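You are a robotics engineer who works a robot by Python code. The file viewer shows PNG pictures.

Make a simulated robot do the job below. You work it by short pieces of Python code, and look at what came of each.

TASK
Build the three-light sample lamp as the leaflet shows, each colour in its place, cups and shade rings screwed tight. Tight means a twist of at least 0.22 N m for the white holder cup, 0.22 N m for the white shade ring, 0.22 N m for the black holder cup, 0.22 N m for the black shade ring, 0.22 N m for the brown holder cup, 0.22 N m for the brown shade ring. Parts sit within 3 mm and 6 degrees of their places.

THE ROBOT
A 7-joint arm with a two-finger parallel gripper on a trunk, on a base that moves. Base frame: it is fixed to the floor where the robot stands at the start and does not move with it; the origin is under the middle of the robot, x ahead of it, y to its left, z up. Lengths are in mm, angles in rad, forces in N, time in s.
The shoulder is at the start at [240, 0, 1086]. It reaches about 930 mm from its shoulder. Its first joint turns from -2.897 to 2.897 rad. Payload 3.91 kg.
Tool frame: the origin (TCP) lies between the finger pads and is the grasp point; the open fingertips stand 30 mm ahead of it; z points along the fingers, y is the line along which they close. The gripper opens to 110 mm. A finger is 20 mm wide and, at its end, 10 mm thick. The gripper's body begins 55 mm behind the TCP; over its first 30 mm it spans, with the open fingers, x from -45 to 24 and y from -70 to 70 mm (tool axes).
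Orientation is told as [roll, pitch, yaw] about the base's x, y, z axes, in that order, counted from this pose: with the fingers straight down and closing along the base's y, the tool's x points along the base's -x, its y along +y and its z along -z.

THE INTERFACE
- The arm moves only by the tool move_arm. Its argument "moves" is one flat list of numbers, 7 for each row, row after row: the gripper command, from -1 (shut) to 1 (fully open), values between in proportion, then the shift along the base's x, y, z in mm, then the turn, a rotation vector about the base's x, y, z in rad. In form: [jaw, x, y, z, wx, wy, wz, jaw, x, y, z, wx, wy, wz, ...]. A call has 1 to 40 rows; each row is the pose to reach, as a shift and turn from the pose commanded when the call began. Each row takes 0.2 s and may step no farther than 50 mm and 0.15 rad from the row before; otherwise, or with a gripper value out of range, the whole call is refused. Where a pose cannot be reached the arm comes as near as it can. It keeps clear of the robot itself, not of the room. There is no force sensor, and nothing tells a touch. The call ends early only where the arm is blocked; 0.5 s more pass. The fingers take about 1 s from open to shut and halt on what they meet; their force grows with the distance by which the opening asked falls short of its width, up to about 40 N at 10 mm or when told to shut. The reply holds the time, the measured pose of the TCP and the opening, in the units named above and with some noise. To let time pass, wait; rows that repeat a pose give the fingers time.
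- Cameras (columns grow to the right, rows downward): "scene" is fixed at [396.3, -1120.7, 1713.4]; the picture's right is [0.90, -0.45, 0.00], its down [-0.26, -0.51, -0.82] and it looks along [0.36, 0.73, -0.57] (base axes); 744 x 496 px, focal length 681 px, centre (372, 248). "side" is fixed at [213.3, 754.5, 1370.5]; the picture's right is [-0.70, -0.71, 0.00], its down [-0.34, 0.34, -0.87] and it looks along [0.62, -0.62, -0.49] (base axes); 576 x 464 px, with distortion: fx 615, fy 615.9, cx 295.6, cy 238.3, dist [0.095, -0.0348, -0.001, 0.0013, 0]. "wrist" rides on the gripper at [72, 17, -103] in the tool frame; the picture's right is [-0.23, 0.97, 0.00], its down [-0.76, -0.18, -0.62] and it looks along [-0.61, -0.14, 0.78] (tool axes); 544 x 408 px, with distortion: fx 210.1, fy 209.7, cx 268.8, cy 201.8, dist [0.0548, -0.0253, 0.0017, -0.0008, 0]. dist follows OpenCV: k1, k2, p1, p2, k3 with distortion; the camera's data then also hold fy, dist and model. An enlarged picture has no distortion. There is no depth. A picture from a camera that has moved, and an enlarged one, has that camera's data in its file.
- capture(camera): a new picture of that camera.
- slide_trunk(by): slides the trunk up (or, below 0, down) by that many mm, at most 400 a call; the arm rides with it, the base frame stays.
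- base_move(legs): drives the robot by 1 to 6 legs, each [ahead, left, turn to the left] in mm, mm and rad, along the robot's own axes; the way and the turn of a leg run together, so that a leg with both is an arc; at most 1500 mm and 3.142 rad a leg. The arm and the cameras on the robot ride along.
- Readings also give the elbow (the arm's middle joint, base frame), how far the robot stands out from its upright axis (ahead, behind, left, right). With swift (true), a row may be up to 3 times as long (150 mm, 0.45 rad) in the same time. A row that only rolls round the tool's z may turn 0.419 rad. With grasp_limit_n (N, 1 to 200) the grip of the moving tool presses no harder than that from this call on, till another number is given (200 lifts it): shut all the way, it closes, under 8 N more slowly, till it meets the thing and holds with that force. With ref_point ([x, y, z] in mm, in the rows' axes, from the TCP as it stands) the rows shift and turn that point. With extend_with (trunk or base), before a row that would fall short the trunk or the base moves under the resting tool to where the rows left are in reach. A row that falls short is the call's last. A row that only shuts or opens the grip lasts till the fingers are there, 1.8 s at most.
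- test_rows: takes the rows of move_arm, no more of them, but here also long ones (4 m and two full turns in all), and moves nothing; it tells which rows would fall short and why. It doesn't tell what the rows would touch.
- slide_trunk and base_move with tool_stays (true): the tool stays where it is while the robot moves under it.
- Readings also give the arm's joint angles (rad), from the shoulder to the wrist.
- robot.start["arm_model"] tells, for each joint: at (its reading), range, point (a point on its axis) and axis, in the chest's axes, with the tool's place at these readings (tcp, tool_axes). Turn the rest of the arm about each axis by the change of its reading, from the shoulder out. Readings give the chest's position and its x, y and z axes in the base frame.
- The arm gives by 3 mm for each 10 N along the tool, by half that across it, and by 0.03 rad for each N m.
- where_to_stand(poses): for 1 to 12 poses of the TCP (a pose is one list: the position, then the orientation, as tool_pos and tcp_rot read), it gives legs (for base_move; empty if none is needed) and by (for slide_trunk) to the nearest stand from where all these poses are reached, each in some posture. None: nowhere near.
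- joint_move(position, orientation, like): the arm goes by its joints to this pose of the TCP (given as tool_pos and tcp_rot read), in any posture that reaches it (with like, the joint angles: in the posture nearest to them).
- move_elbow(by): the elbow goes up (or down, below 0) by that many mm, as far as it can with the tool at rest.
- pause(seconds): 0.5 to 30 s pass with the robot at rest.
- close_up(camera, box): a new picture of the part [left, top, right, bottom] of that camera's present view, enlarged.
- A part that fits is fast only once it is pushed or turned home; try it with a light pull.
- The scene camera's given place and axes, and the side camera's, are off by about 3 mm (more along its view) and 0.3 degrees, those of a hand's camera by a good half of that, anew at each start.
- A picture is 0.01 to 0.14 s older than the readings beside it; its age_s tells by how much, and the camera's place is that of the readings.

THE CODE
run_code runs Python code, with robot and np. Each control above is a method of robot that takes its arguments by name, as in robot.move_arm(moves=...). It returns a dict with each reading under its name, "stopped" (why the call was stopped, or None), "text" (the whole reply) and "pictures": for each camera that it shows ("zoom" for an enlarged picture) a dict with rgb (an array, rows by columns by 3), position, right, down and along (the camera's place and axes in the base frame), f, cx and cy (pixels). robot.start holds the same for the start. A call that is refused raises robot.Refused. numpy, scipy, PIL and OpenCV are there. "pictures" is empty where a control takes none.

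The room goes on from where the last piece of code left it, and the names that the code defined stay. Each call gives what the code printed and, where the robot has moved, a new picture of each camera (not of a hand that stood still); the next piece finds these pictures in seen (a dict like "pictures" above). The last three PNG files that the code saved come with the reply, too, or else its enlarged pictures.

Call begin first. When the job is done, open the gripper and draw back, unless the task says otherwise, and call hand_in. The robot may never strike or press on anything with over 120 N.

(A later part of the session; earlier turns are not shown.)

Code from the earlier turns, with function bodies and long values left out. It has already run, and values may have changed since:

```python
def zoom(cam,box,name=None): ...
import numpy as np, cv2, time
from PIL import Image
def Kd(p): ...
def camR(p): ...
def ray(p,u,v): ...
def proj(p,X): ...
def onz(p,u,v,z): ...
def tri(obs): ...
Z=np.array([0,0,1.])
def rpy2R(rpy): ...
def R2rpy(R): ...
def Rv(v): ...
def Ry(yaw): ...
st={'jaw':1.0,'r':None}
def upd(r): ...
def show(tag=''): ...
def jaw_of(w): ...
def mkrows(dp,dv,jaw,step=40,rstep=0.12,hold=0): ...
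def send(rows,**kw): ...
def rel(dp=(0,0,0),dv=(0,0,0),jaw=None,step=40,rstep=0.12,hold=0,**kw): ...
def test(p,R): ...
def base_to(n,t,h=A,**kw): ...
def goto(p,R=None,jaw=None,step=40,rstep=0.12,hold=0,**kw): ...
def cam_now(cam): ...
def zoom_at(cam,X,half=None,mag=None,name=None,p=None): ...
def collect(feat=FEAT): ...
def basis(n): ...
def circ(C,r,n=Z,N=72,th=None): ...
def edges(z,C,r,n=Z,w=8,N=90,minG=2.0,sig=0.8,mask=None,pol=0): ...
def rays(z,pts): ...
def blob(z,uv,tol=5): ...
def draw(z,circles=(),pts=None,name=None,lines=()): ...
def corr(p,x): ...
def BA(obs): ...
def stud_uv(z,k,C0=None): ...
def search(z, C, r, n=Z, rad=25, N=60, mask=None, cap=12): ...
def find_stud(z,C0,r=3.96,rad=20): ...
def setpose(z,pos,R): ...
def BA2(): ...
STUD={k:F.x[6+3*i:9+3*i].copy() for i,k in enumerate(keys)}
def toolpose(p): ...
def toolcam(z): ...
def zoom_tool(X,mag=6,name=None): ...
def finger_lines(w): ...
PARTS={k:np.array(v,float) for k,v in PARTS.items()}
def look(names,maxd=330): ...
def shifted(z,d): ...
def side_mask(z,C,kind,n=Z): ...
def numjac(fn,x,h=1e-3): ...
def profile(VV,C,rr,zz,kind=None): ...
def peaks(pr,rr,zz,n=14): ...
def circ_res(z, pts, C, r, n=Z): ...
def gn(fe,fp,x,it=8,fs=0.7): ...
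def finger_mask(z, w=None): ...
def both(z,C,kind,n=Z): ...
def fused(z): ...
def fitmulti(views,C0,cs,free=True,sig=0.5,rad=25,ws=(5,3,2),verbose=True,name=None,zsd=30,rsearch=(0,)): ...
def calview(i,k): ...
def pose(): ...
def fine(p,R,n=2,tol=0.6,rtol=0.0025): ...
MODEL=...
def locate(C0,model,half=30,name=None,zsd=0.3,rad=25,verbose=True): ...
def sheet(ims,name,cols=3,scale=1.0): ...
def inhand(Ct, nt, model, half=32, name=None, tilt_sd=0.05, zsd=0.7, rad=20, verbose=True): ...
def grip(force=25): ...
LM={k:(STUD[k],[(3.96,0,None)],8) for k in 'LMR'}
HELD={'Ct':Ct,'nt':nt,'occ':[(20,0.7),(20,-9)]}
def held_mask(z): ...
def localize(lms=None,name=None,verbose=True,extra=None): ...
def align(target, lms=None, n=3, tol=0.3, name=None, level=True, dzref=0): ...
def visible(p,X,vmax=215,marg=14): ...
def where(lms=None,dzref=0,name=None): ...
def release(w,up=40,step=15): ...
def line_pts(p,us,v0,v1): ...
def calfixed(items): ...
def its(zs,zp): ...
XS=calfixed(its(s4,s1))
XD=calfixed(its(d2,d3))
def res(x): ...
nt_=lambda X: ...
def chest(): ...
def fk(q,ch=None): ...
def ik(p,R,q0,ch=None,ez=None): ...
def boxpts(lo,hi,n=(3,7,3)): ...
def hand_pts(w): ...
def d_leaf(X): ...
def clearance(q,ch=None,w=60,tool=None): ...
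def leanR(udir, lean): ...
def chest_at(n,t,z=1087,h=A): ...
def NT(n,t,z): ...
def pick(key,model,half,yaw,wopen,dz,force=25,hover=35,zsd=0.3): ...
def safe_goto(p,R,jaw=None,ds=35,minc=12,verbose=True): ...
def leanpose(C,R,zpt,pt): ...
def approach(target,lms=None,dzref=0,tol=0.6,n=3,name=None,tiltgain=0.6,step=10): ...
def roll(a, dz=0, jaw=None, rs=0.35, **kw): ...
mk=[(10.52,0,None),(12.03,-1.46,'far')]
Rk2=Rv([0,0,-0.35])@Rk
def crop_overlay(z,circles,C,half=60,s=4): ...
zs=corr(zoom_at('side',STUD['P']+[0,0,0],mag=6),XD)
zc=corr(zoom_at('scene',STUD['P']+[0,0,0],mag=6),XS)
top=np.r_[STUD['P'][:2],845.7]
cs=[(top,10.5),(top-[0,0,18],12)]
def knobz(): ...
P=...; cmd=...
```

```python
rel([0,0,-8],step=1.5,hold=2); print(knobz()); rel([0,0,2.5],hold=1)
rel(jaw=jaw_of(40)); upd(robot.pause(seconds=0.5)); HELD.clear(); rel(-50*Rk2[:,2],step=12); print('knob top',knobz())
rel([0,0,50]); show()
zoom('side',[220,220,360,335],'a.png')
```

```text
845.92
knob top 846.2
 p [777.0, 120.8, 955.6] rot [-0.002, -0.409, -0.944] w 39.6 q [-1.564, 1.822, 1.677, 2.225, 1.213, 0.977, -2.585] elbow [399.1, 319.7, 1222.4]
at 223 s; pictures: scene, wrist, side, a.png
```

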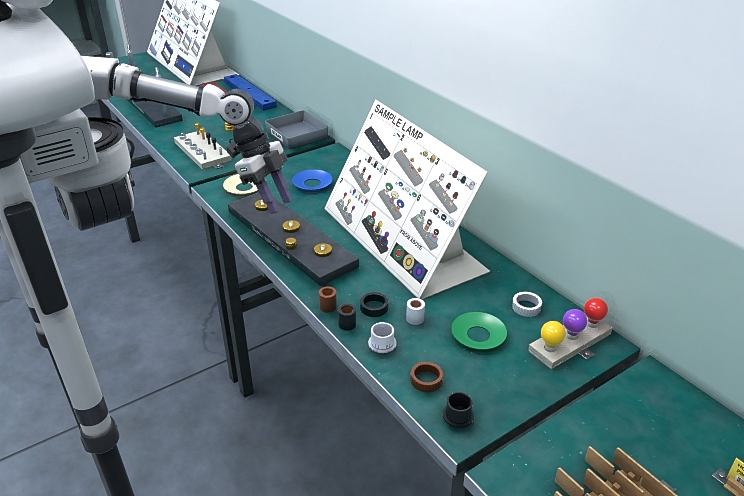

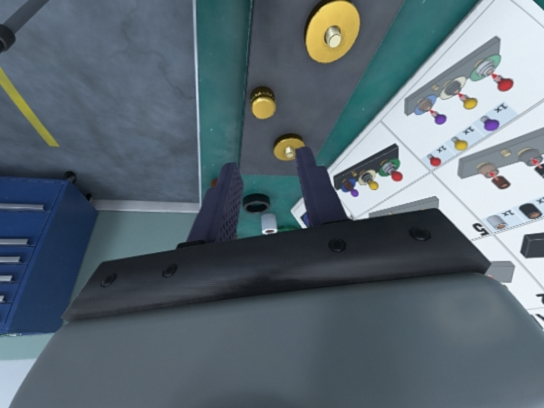

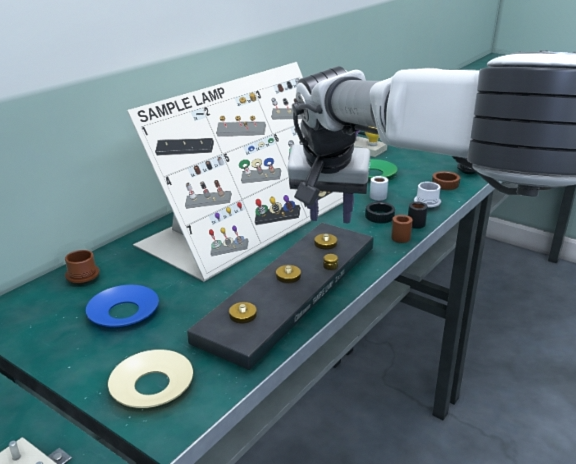

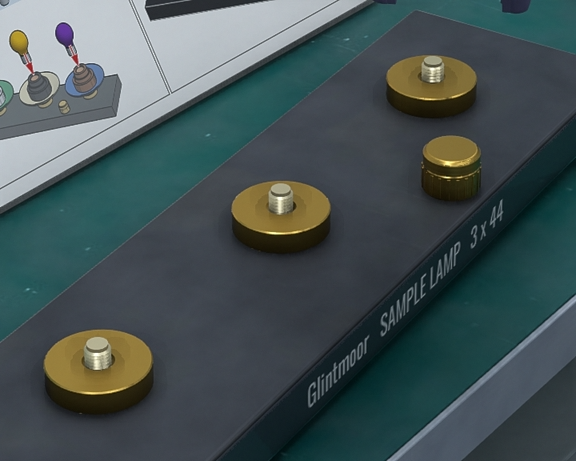

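```python
del LM['P']
def seen_from(C0,model,half,lms=None,name=None,free=False,zsd=0.4):
    tp,tR=localize(lms,verbose=False); z=fused(zoom_at('wrist',C0,half=half))
    R=tR@z['tR'].T; z2=setpose(z,tp+R@(z['position']-z['tp']),R@camR(z).T); z2['tp']=tp; z2['tR']=tR
    return z2
KV=[];WV={k:[] for k in 'LMR'}
for P,y in [([815,150,925],4.9),([820,120,910],3.38),([815,200,915],3.38),([835,80,915],2.6)]:
    goto(P,Ry(y),jaw=1.0,rstep=0.14); p=cam_now('wrist'); fm=finger_mask(fused(p))
    Ck=np.r_[STUD['P'][:2],846]
    if visible(p,Ck) and fm(Ck): KV.append(seen_from(Ck,MODEL['k'],20))
    for k in 'LMR':
        Cw=np.r_[STUD[k][:2],836.7]
        if visible(p,Cw,marg=40) and fm(Cw): WV[k].append(seen_from(Cw,None,30))
Ck,cc,_=fitmulti(KV,Ck,[(10.52,0,None),(12.03,-1.46,'far')],free=False,sig=0.15); LM['K']=(Ck,[(10.52,0,None),(12.03,-1.46,'far')],18)
for k in 'LMR':
    Cw,cc,_=fitmulti(WV[k],np.r_[STUD[k][:2],836.8],[(19.85,0,None)],free=False,sig=0.15,zsd=0.3); LM['w'+k]=(Cw,[(19.85,0,None)],28)
show()
```

```text
C [793.9   95.35 844.94] sd [0.12 0.1  0.2 ] circles [(10.52, 844.94), (12.02, 843.47)] offs [0.1 0.1 0.1] med px 0.7 n 226
C [792.68 287.38 836.81] sd [0.17 0.2  0.22] circles [(19.84, 836.81)] offs [0.1 0.1] med px 0.59 n 91
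C [821.61 166.87 836.63] sd [0.09 0.09 0.15] circles [(19.86, 836.63)] offs [0.1 0.2 0.1 0.1] med px 0.42 n 216
C [851.72  45.76 836.74] sd [0.1  0.11 0.17] circles [(19.85, 836.74)] offs [0.  0.1 0.1] med px 0.41 n 162
 p [834.2, 79.9, 914.7] rot [0.004, -0.004, 2.597] w 109.8 q [-1.119, 1.777, 1.742, 2.049, 1.457, 1.328, -0.201] elbow [557.6, 292.4, 1207.0]
at 229 s; pictures: scene, wrist, side, 707_zoom.png, 708_zoom.png, 710_zoom.png
```

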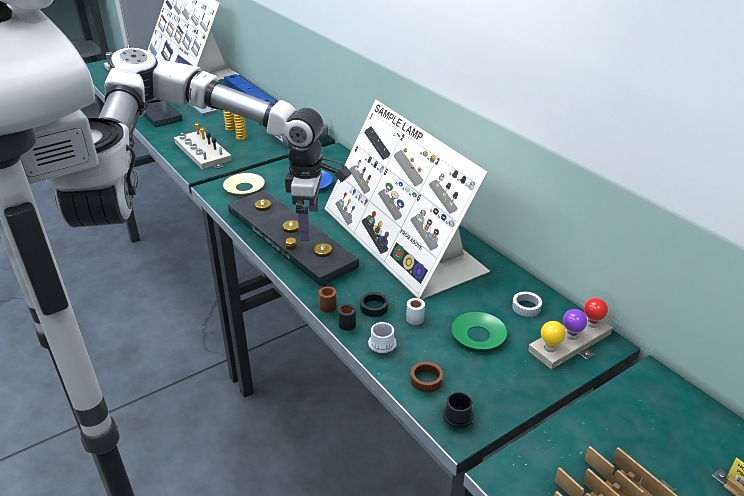

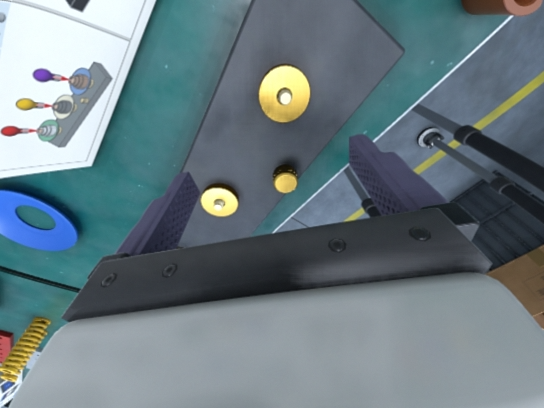

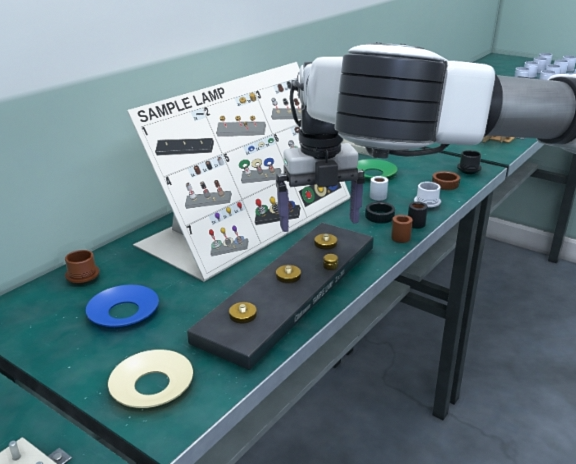

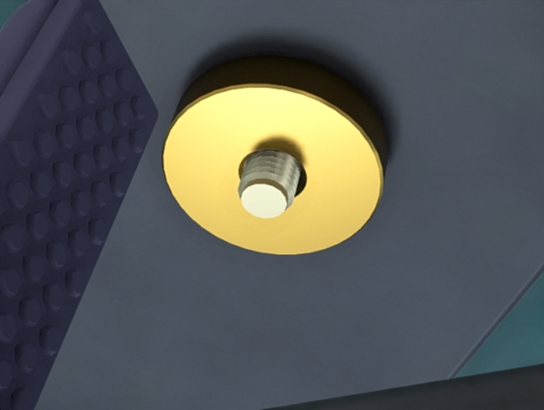

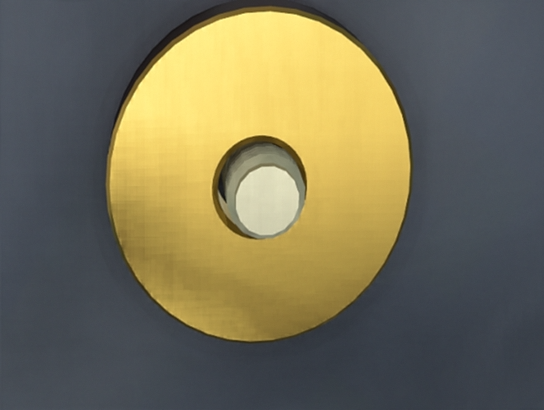

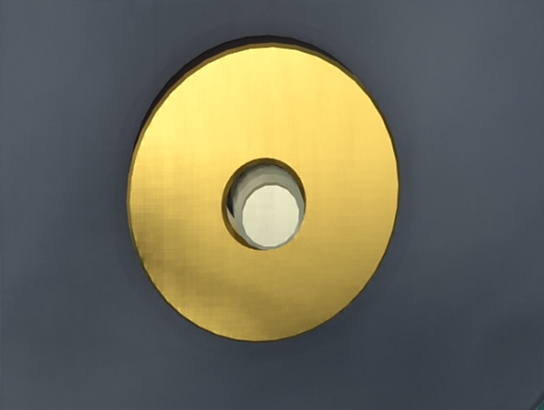

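```python
goto(PARTS['cWh']+[0,0,85],Ry(3.38),rstep=0.14,jaw=jaw_of(62)); show()
Ct,nt=pick('cWh',MODEL['c'],38,3.38,62,6.0,force=30,hover=40)
print(Ct,nt)
rel([0,0,60]); Ct2,nt2=inhand(Ct,nt,MODEL['c'],half=42,name='a.png',tilt_sd=0.01); show()
zoom_at('side',st['p']-[0,0,20],mag=6,name='b.png')
```

```text
p [846.3, -257.8, 927.2] rot [-0.004, -0.002, -2.896] w 61.7 q [-0.278, 1.794, 1.747, 1.869, 1.403, 1.344, -1.644] elbow [751.1, 83.3, 1207.9]
seen at [ 844.91 -258.72  842.82] from tool [  0.44   0.38 -46.76]
seen at [ 845.17 -259.66  842.79] from tool [-0.62  0.66 -6.38]
grip width 42.6
[-0.4801 -0.7909  6.3773] [ 0.0046  0.0008 -1.    ]
in hand [-0.61 -0.22  6.3 ] axis [ 0.003  -0.0003 -1.    ] sd [0.358 0.159 0.392 0.008 0.009] med px 0.28 80
 p [845.3, -258.4, 924.4] rot [0.001, 0.005, -2.905] w 42.6 q [-0.279, 1.794, 1.756, 1.874, 1.412, 1.33, -1.641] elbow [752.9, 81.3, 1204.9]
at 237 s; pictures: scene, wrist, side, a.png, b.png
```

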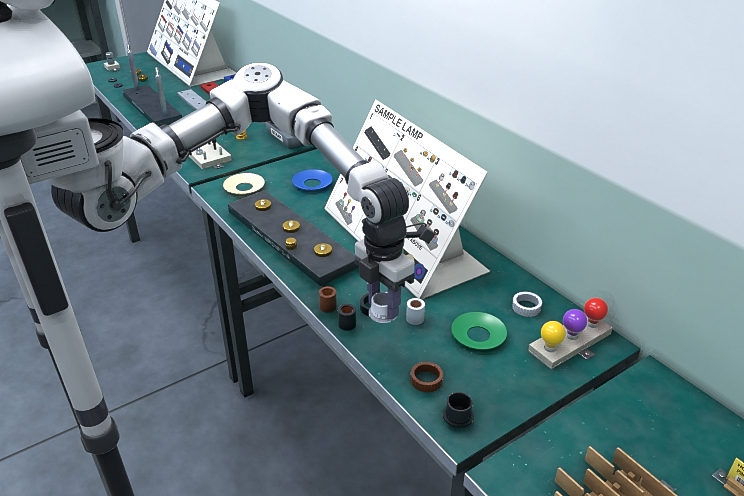

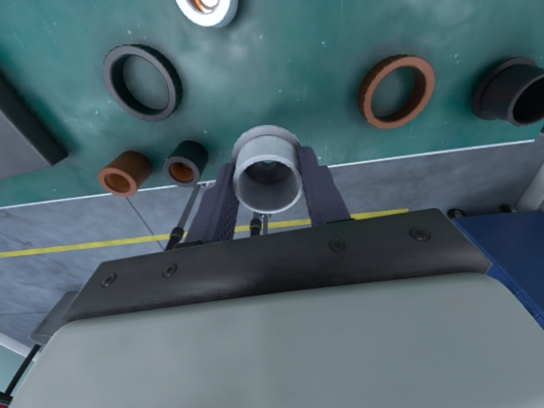

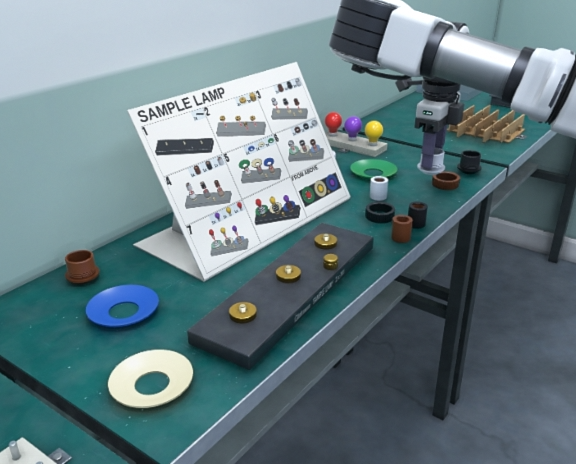

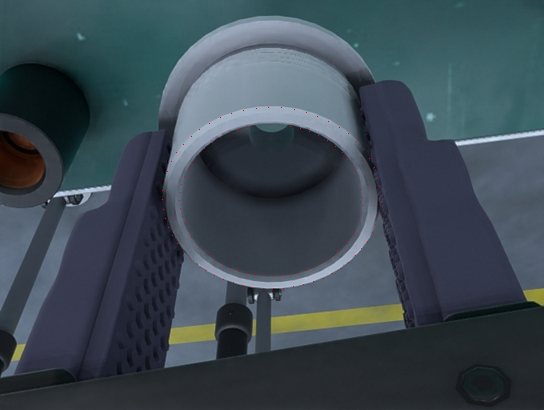

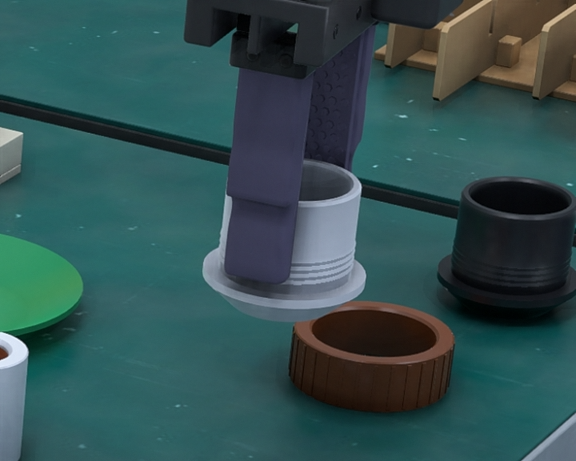

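```python
MODEL['c2']=MODEL['c']+[(26.9,-30.9,'near')]
Ct2,nt2=inhand(Ct,nt,MODEL['c2'],half=42,tilt_sd=0.01)
KLM=LM.pop('K')
HELD.update(Ct=Ct2,nt=nt2,occ=[(22,1),(22,-15),(27,-31),(20,-43)])
goto(np.r_[STUD['L'][:2],935],Ry(3.38)); show()
e=approach(np.r_[STUD['L'][:2],891.2],name='a.png')
def check_fixed(C,cs,name='b.png',hs=110,hc=80):
    zs=corr(zoom_at('side',C,mag=6),XD); zc=corr(zoom_at('scene',C,mag=6),XS)
    a=crop_overlay(zs,cs,C,hs,3); b=crop_overlay(zc,cs,C,hc,4); sheet([a,b],name); return zs,zc
def cupcs(k,z): 
    C=np.r_[STUD[k][:2],z]; return [(C,21.9),(C-[0,0,30.9],26.9)]
zz_=891.2-e[2]; _=check_fixed(np.r_[STUD['L'][:2],868],cupcs('L',zz_))
```

```text
in hand [0.4  0.08 5.15] axis [-0.0015 -0.0011 -1.    ] sd [0.249 0.127 0.205 0.008 0.006] med px 0.56 116
 p [792.9, 288.1, 934.4] rot [-0.002, -0.002, -2.905] w 42.6 q [-1.45, 1.803, 1.744, 1.829, 1.386, 1.351, -0.421] elbow [438.6, 319.0, 1210.5]
loc ['M', 'wL', 'wM'] corr [ 0.49 -0.83  0.74] sd [0.12 0.15 0.24] med px 0.25 | err [ -1.04   0.67 -39.18] tilt [ 0.0001 -0.0006]
loc ['M', 'wM'] corr [ 0.03 -0.33  0.32] sd [0.13 0.23 0.3 ] med px 0.36 | err [-0.74  0.35  0.67] tilt [-0.0003 -0.0011]
loc ['M', 'wM'] corr [ 0.12 -0.8   0.6 ] sd [0.13 0.23 0.31] med px 0.37 | err [ 0.1   0.47 -0.08] tilt [-0.0006  0.0002]
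at 242 s; pictures: scene, wrist, side, a.png, b.png
```

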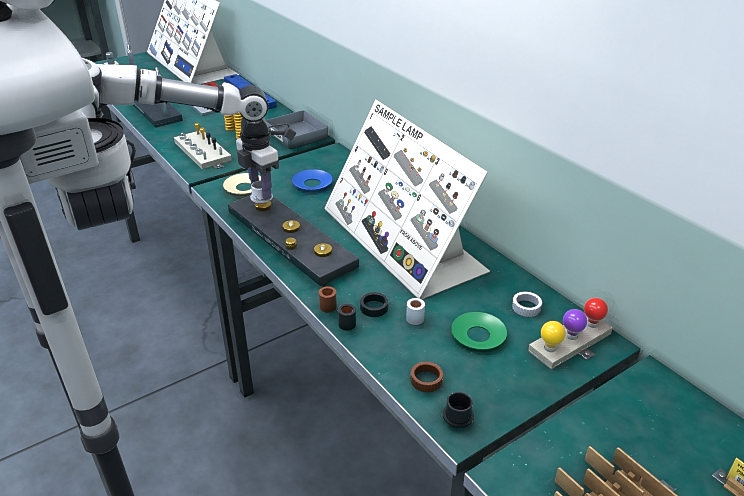

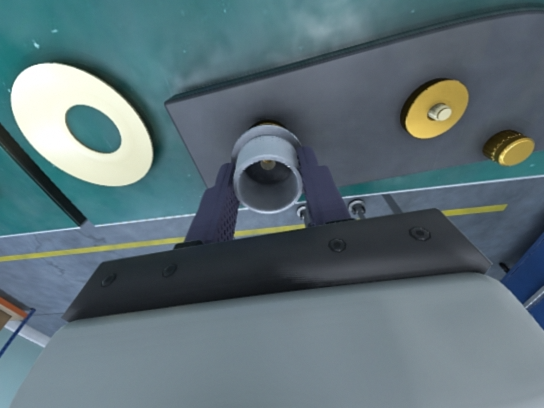

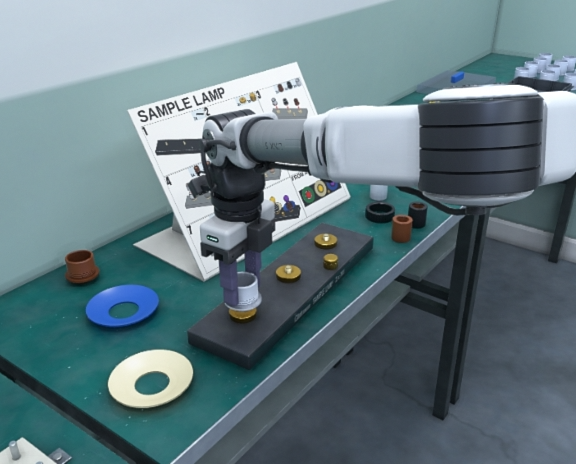

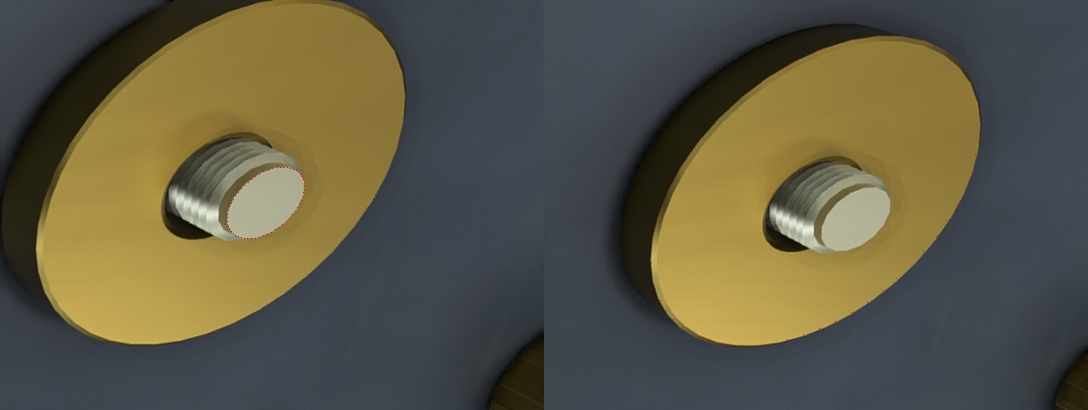

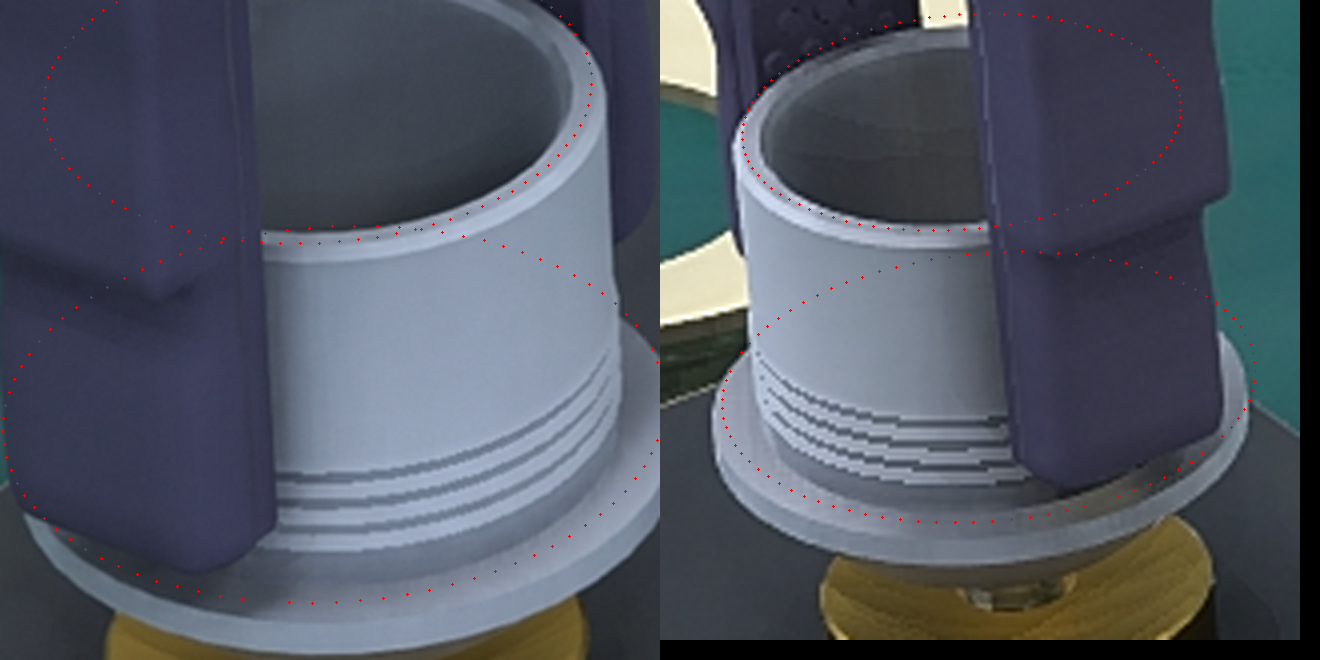

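```python
HELD.update(Ct=np.array([-0.58,-0.2,6.33]),nt=np.array([0.003,0,-1.]))
def fixed_fit(C0,model,cams=('side','scene'),name=None,rad=12,zsd=30,verbose=True):
    tp,tR=pose(); V=[]
    for c in cams:
        z=corr(zoom_at(c,C0,mag=6),XD if c=='side' else XS); z['tp']=tp; z['tR']=tR; z['w']=st['w']; V.append(z)
    C,cc,VV=fitmulti(V,C0,model,free=False,sig=0.01,rad=rad,ws=(3,2,1.5),zsd=zsd,verbose=verbose)
    if name: sheet([crop_overlay(z,[(C+Z*m[1],m[0]) for m in model],C,int(model[0][0]*z['f']/np.linalg.norm(C-z['position'])*1.3),3) for z in VV],name)
    return C
e=approach(np.r_[STUD['L'][:2],890.5])
C=fixed_fit(np.r_[STUD['L'][:2],890.5]-e,MODEL['c'],name='a.png'); print(C-STUD['L'])
```

```text
loc ['M', 'wM'] corr [ 0.11 -0.81  0.59] sd [0.13 0.23 0.31] med px 0.38 | err [1.13 0.43 0.41] tilt [-0.0006 -0.0044]
loc ['M', 'wM'] corr [ 0.16 -0.89  0.59] sd [0.13 0.23 0.3 ] med px 0.36 | err [1.1  0.42 0.45] tilt [-0.0006 -0.0046]
loc ['M', 'wM'] corr [-0.27 -0.47  0.05] sd [0.13 0.23 0.31] med px 0.25 | err [-0.36 -0.15 -0.21] tilt [-0.0001 -0.0048]
C [792.91 288.01 890.59] sd [0.14 0.12 0.11] circles [(21.9, 890.59), (18.4, 890.39)] offs [0. 0.] med px 0.16 n 58
[ 0.2219  0.2366 45.2563]
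at 243 s; pictures: scene, wrist, side, a.png
```

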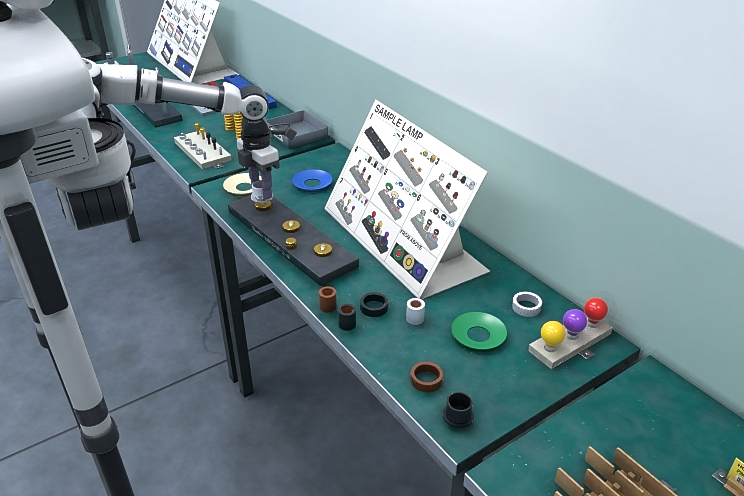

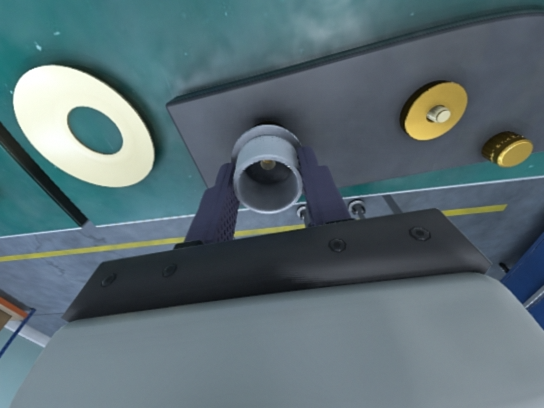

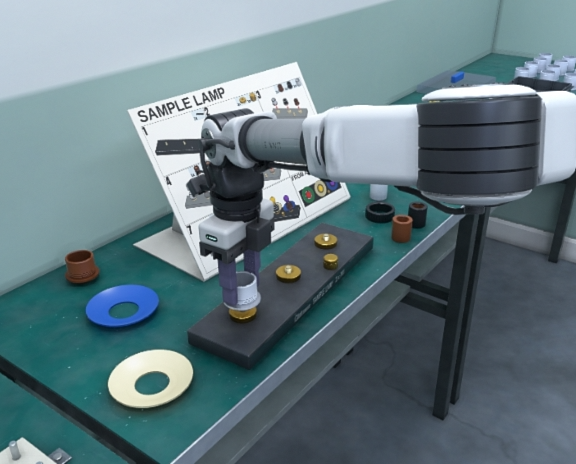

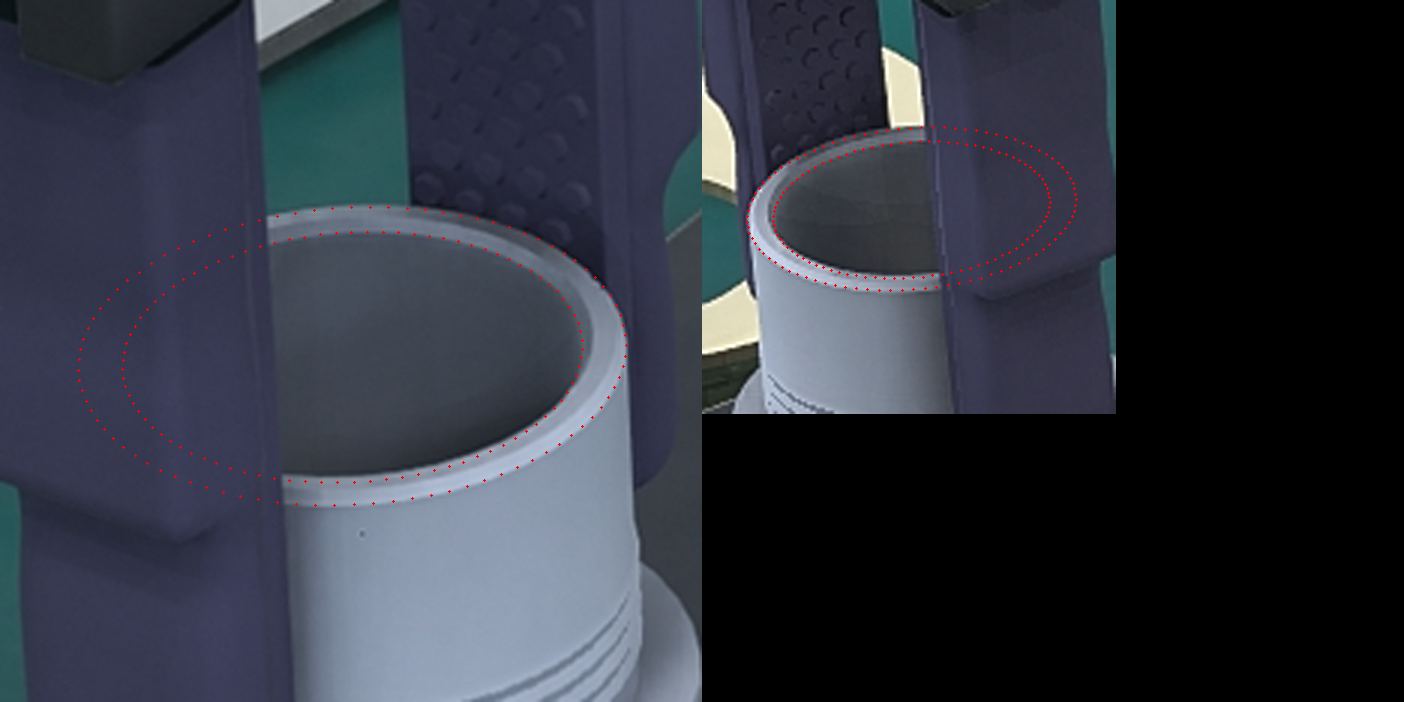

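```python
def cupz(k,z0,model=None,**kw):
    return fixed_fit(np.r_[STUD[k][:2],z0],model or MODEL['c'],verbose=False,**kw)
cmd=890.6; zc_=890.6
for i in range(6):
    rel([0,0,-2],step=1,hold=2); cmd-=2; C=cupz('L',zc_-1); zc_=C[2]; print('cmd',round(cmd,1),'cup',np.round(C-np.r_[STUD['L'][:2],0],2),'lag',round(zc_-cmd,1),st['r']['tcp_rot'])
    if zc_-cmd>1.8: break
```

```text
cmd 888.6 cup [  0.15   0.3  889.09] lag 0.5 [-0.002, -0.002, -2.905]
cmd 886.6 cup [ -0.03   0.12 886.34] lag -0.3 [0.0, -0.002, -2.905]
cmd 884.6 cup [ -0.04   0.08 886.34] lag 1.7 [0.0, -0.002, -2.905]
cmd 882.6 cup [ -0.04   0.07 886.33] lag 3.7 [0.0, -0.002, -2.905]
at 247 s; pictures: scene, wrist, side, 772_zoom.png, 775_zoom.png, 776_zoom.png
```

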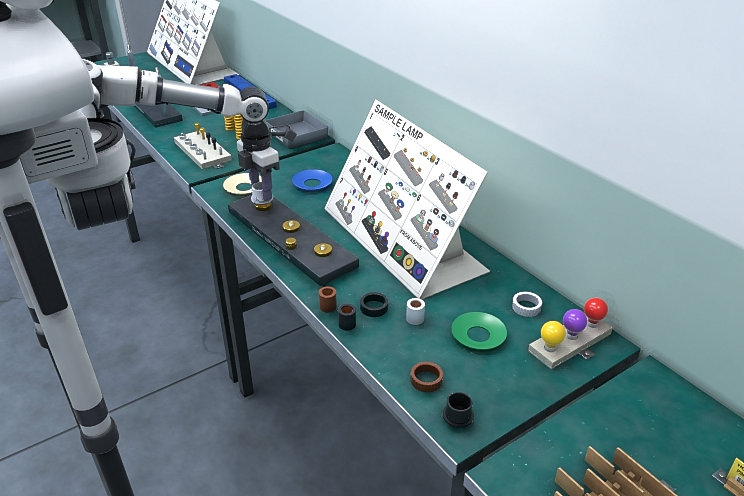

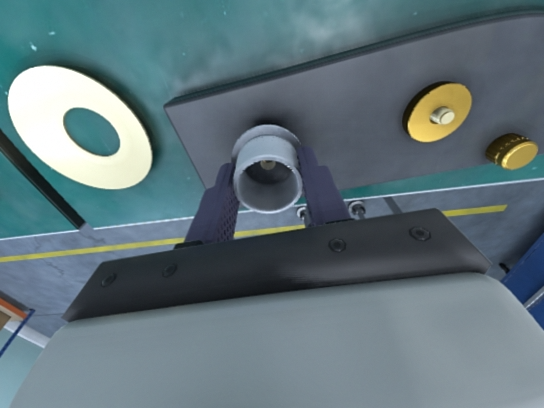

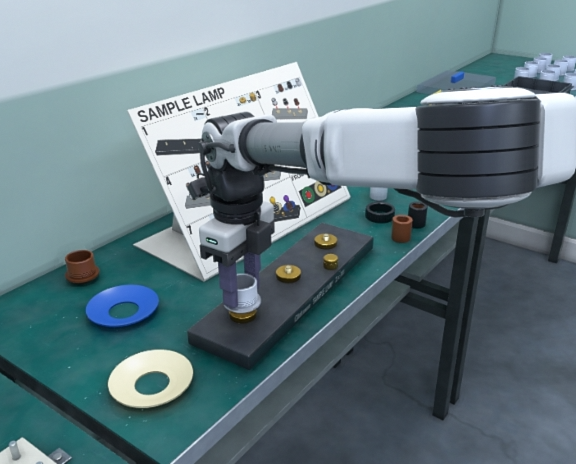

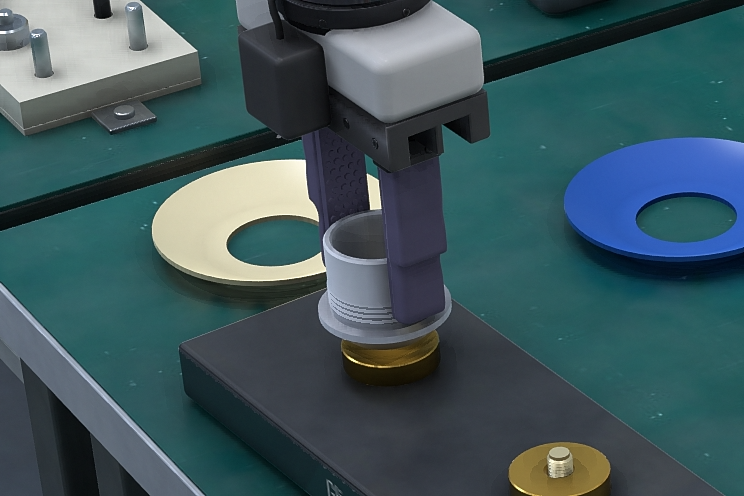

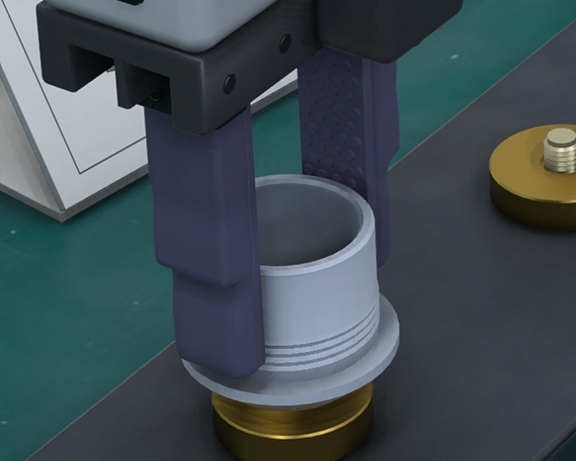

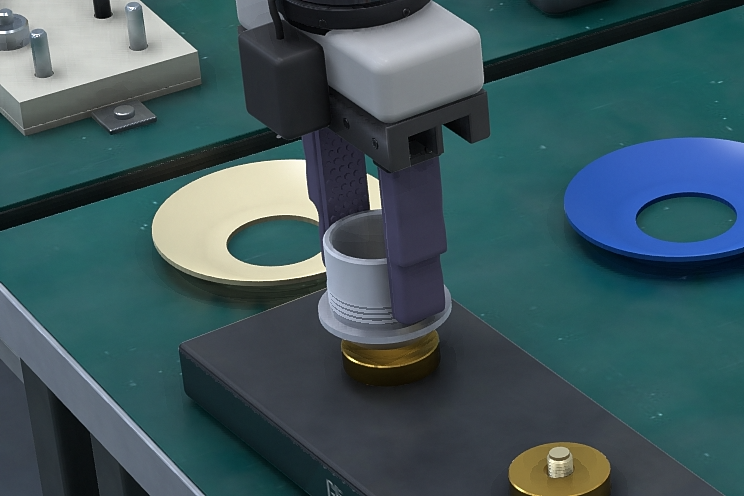

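```python
def yaw_now():
    tp,tR=pose(); return R2rpy(tR)[2]
def wrap(a): return (a+np.pi)%(2*np.pi)-np.pi
def turn(a,dz=0,rs=0.14,hold=2,ref=True,**kw):
    if ref and HELD: 
        v=st['R']@HELD['Ct']; kw['ref_point']=[float(x) for x in v]
    return rel([0,0,dz],[0,0,a],rstep=rs,hold=hold,**kw)
y0=yaw_now(); q70=st['q'][6]; tot=0
for i in range(3):
    turn(-1.0); tot+=1.0; C=cupz('L',zc_); zc_=C[2]
    print('turned',tot,'lag',round(wrap(yaw_now()-(y0-tot)),4),'cup',np.round(C-np.r_[STUD['L'][:2],0],2),st['r']['tool_pos'],st['r']['tcp_rot'],st['w'],'j7',st['q'][6])
```

```text
turned 1.0 lag 0.0017 cup [  0.16   0.05 886.04] [793.3, 289.1, 892.5] [-0.001, -0.002, 2.38] 42.5 j7 0.56
turned 2.0 lag 0.0021 cup [  0.09   0.26 885.75] [792.9, 289.0, 892.3] [0.001, -0.002, 1.38] 42.5 j7 1.559
turned 3.0 lag 0.0043 cup [ -0.07   0.11 885.59] [791.3, 288.2, 893.0] [0.001, -0.001, 0.382] 42.5 j7 2.557
at 253 s; pictures: scene, wrist, side, 787_zoom.png, 791_zoom.png, 792_zoom.png
```

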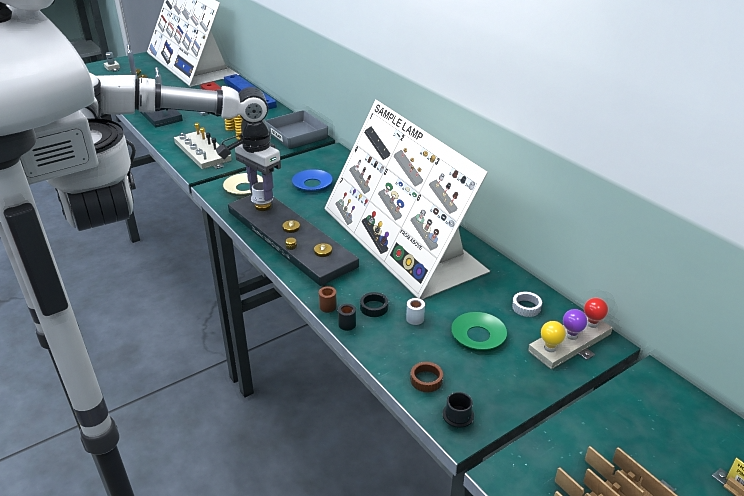

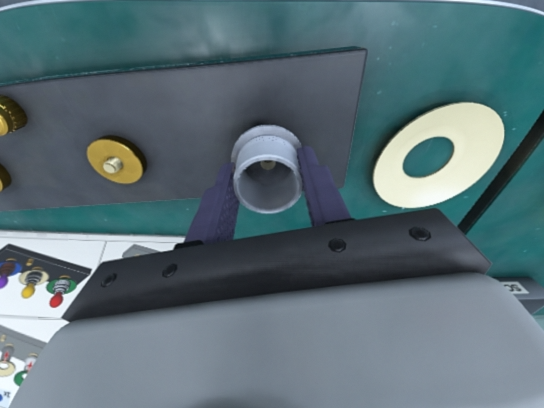

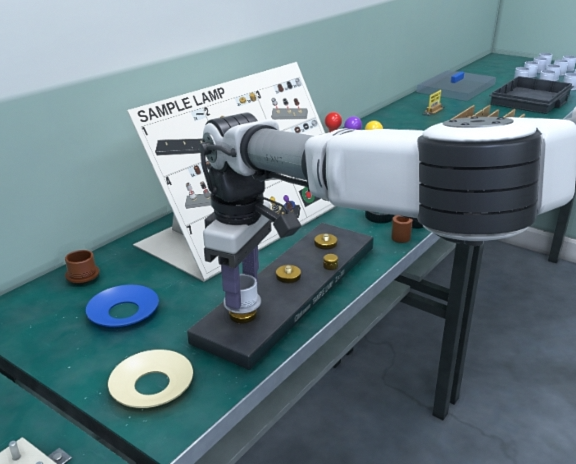

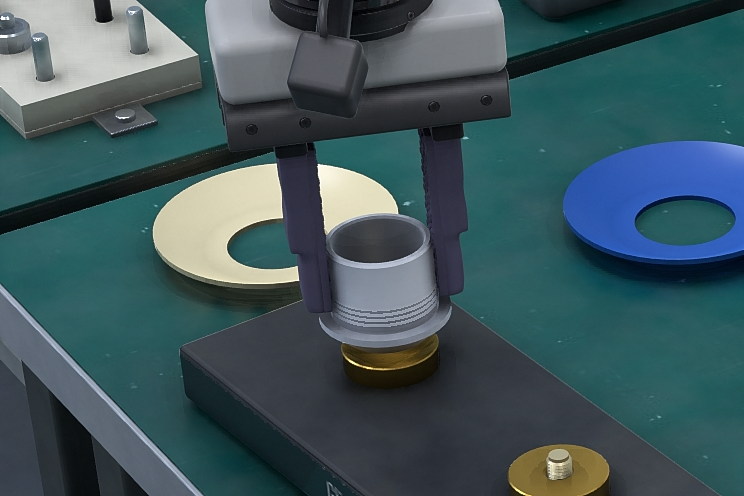

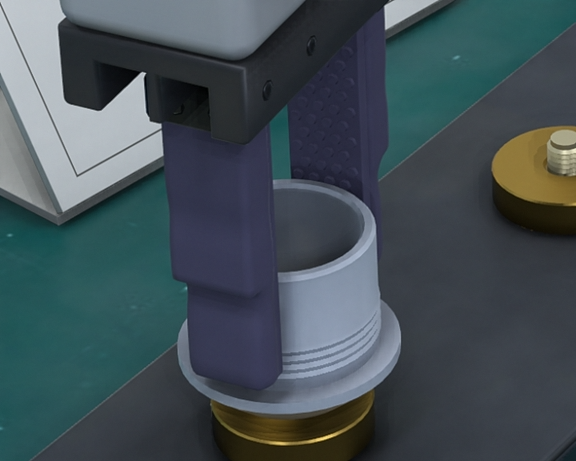

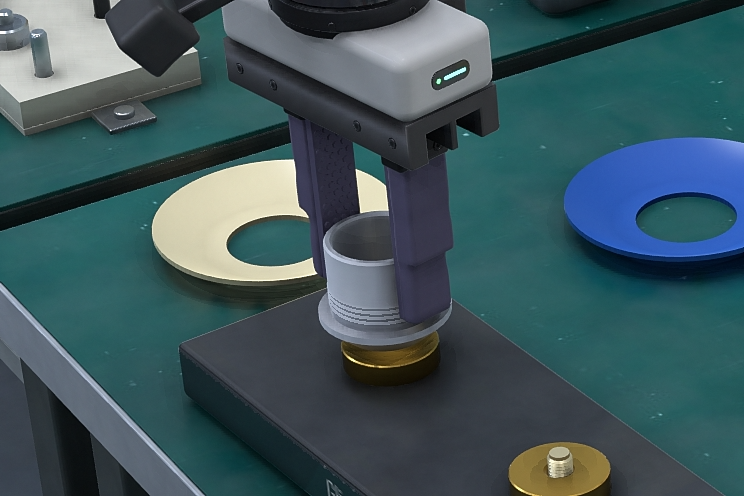

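```python
PITCH=1.5
def regrip(k,zref,dz,wopen,force,j7=-2.65,model=None,lms=None):
    rel(jaw=jaw_of(wopen)); upd(robot.pause(seconds=0.5)); HELD.clear()
    a=st['q'][6]-j7
    if abs(a)>0.05: roll(a,hold=1)
    tgt=np.r_[STUD[k][:2],zref+dz]
    for i in range(3):
        C,z=locate(np.r_[STUD[k][:2],zref],model or MODEL['c'],half=42,verbose=False,zsd=0.4); e=C+[0,0,dz]-z['tp']; ax=-z['tR'][:,2]; dv=np.cross(ax,Z)
        if (np.linalg.norm(e[:2])<0.6 and abs(e[2])<1.5 and np.linalg.norm(dv)<0.009) or i==2: break
        rel(e*0.75,dv*0.6 if np.linalg.norm(dv)>0.006 else dv*0,hold=1)
    HELD.update(Ct=z['tR'].T@(C-z['tp']),nt=z['tR'].T@Z,occ=[(22,1),(27,-31)]); HELD['Ct'][1]=0
    rel(jaw=-1,grasp_limit_n=force); upd(robot.pause(seconds=0.5))
    print('regrip err',np.round(e,2),'tilt',np.round(dv[:2],4),'w',st['w'],'j7',st['q'][6])
def stroke(k,zc,total=5.3,chunk=1.8,model=None,stop=0.012,feed=True):
    y0=yaw_now(); tot=0; lag=0
    while tot<total-1e-6:
        a=min(chunk,total-tot); r=turn(-a,dz=-PITCH*a/2/np.pi if feed else 0); tot+=a
        C=cupz(k,zc-0.24*a*0.5,model); zc=C[2]; lag=wrap(yaw_now()-(y0-tot))
        print('  turned',round(tot,2),'lag',round(lag,4),'part',np.round(C-np.r_[STUD[k][:2],0],2),'w',st['w'],'j7',st['q'][6])
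        if lag>stop or r['stopped']: break
    return zc,lag
rel([0,0,2.5],hold=1)
for s in range(2):
    regrip('L',zc_,6,56,12); zc_,lag=stroke('L',zc_)
Image.fromarray(zoom_at('side',np.r_[STUD['L'][:2],855],mag=6)['rgb']).save('a.png')
```

```text
regrip err [-0.36  0.26  0.7 ] tilt [-0.0001  0.0017] w 43.1 j7 -2.621
  turned 1.8 lag -0.0004 part [  1.18   1.52 884.63] w 43.1 j7 -0.836
  turned 3.6 lag -0.0028 part [  0.17   0.11 884.72] w 43.1 j7 0.96
  turned 5.3 lag 0.0001 part [ -0.07   0.14 884.39] w 43.1 j7 2.656
regrip err [ 0.09 -0.21  0.34] tilt [0.0008 0.0008] w 42.6 j7 -2.632
  turned 1.8 lag -0.0027 part [ -0.08   0.17 883.98] w 42.4 j7 -0.841
  turned 3.6 lag -0.0002 part [  0.17   0.13 883.52] w 42.4 j7 0.949
  turned 5.3 lag -0.0018 part [ -0.05   0.12 883.06] w 42.4 j7 2.649
at 287 s; pictures: scene, wrist, side, a.png
```

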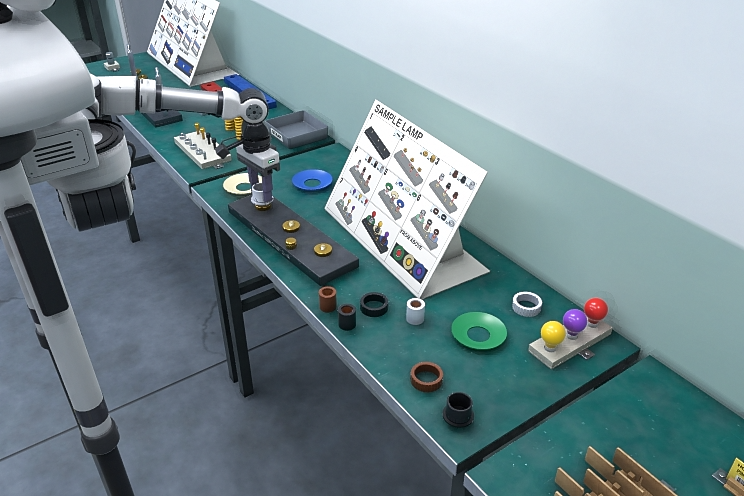

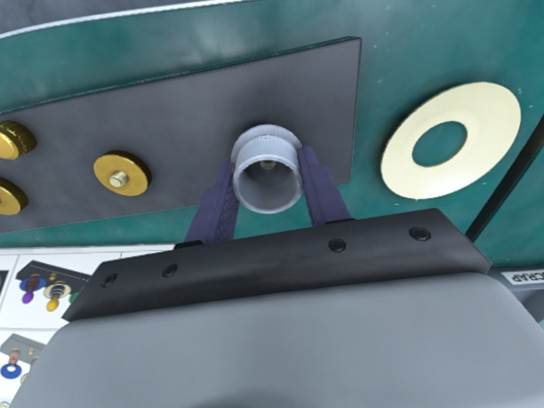

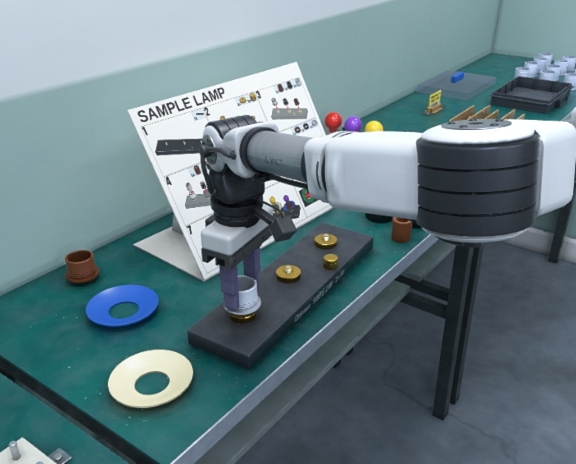

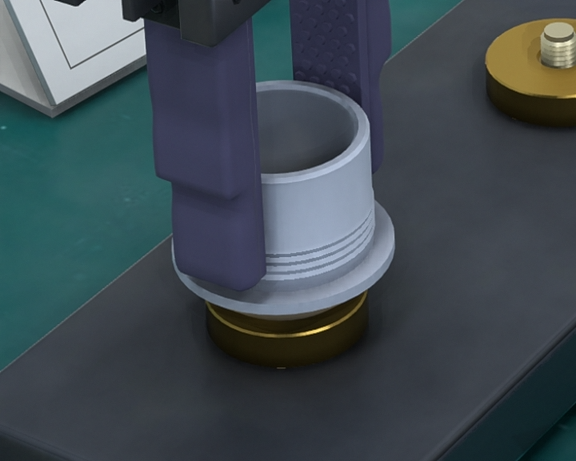

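```python
regrip('L',zc_,6,56,12); zc_,lag=stroke('L',zc_,chunk=1.35,stop=0.007)
if lag<0.007:
    regrip('L',zc_,6,56,12); zc_,lag=stroke('L',zc_,chunk=0.67,stop=0.007)
Image.fromarray(zoom_at('side',np.r_[STUD['L'][:2],855],mag=6)['rgb']).save('a.png')
```

```text
regrip err [ 0.32 -0.13 -0.73] tilt [ 0.001 -0.001] w 42.2 j7 -2.632
  turned 1.35 lag -0.0012 part [  0.02   0.19 882.72] w 42.2 j7 -1.288
  turned 2.7 lag 0.0033 part [  0.06   0.04 882.43] w 42.2 j7 0.051
  turned 4.05 lag -0.0002 part [  0.15   0.18 882.08] w 42.2 j7 1.4
  turned 5.3 lag -0.0002 part [ -0.03   0.08 881.86] w 42.2 j7 2.649
regrip err [ 0.45 -0.47 -0.3 ] tilt [-0.0001  0.0032] w 43.0 j7 -2.632
  turned 0.67 lag 0.0017 part [  0.16   0.12 881.68] w 43.0 j7 -1.967
  turned 1.34 lag 0.0007 part [  0.19   0.06 881.34] w 43.0 j7 -1.299
  turned 2.01 lag 0.0051 part [ -0.06   0.15 881.36] w 42.7 j7 -0.637
  turned 2.68 lag 0.0013 part [  0.06   0.05 881.2 ] w 42.5 j7 0.033
  turned 3.35 lag 0.0068 part [  0.16   0.07 881.  ] w 42.4 j7 0.693
  turned 4.02 lag 0.0053 part [  0.09   0.21 880.81] w 42.4 j7 1.363
  turned 4.69 lag 0.0027 part [ -0.04   0.16 880.75] w 42.4 j7 2.035
  turned 5.3 lag 0.0021 part [ -0.05   0.1  880.55] w 42.1 j7 2.646
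at 325 s; pictures: scene, wrist, side, a.png
```

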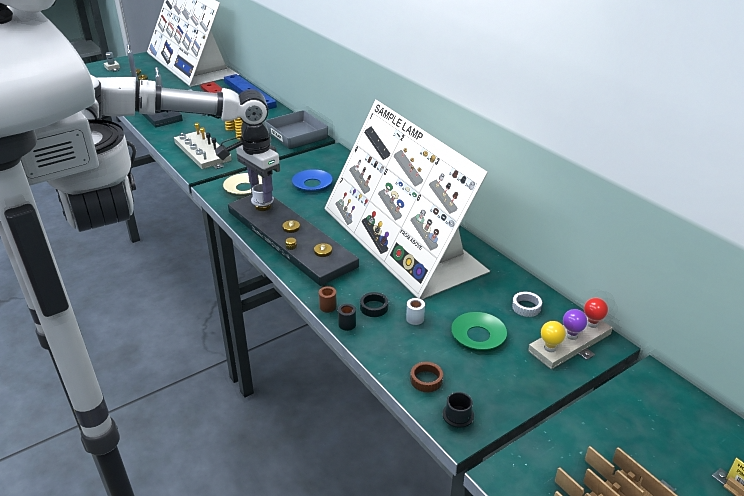

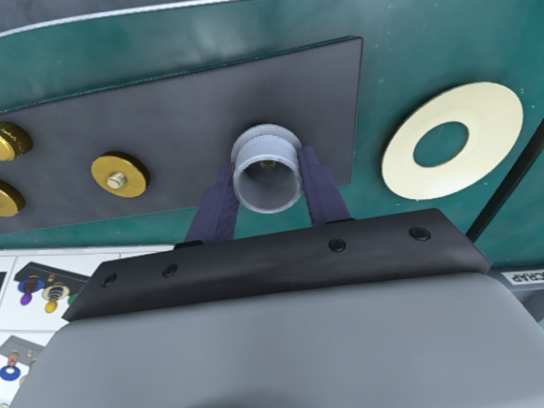

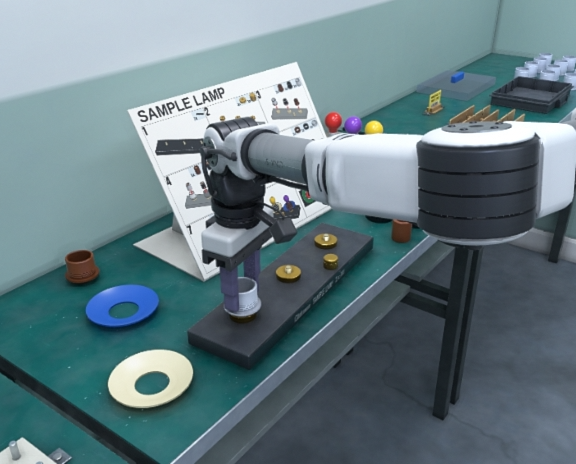

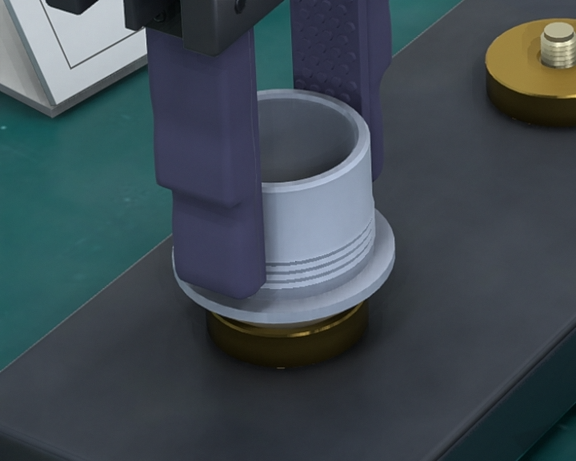

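```python
regrip('L',zc_,6,56,12); zc_,lag=stroke('L',zc_,total=3.6,chunk=0.3,stop=0.012,feed=False)
Image.fromarray(zoom_at('side',np.r_[STUD['L'][:2],855],mag=6)['rgb']).save('a.png')
```

```text
regrip err [ 0.25  0.54 -0.44] tilt [0.0015 0.0057] w 42.6 j7 -2.627
  turned 0.3 lag 0.0064 part [ -1.61   1.39 881.85] w 42.6 j7 -2.335
  turned 0.6 lag 0.0029 part [  0.12   0.1  880.47] w 42.6 j7 -2.032
  turned 0.9 lag 0.0014 part [  0.06   0.17 880.35] w 42.6 j7 -1.733
  turned 1.2 lag 0.0044 part [  0.05   0.23 880.28] w 42.6 j7 -1.438
  turned 1.5 lag 0.0032 part [ -0.06   0.16 880.35] w 42.2 j7 -1.138
  turned 1.8 lag 0.0114 part [ -0.08   0.15 880.32] w 42.3 j7 -0.846
  turned 2.1 lag 0.0129 part [ -0.11   0.11 880.21] w 43.0 j7 -0.548
at 340 s; pictures: scene, wrist, side, a.png
```

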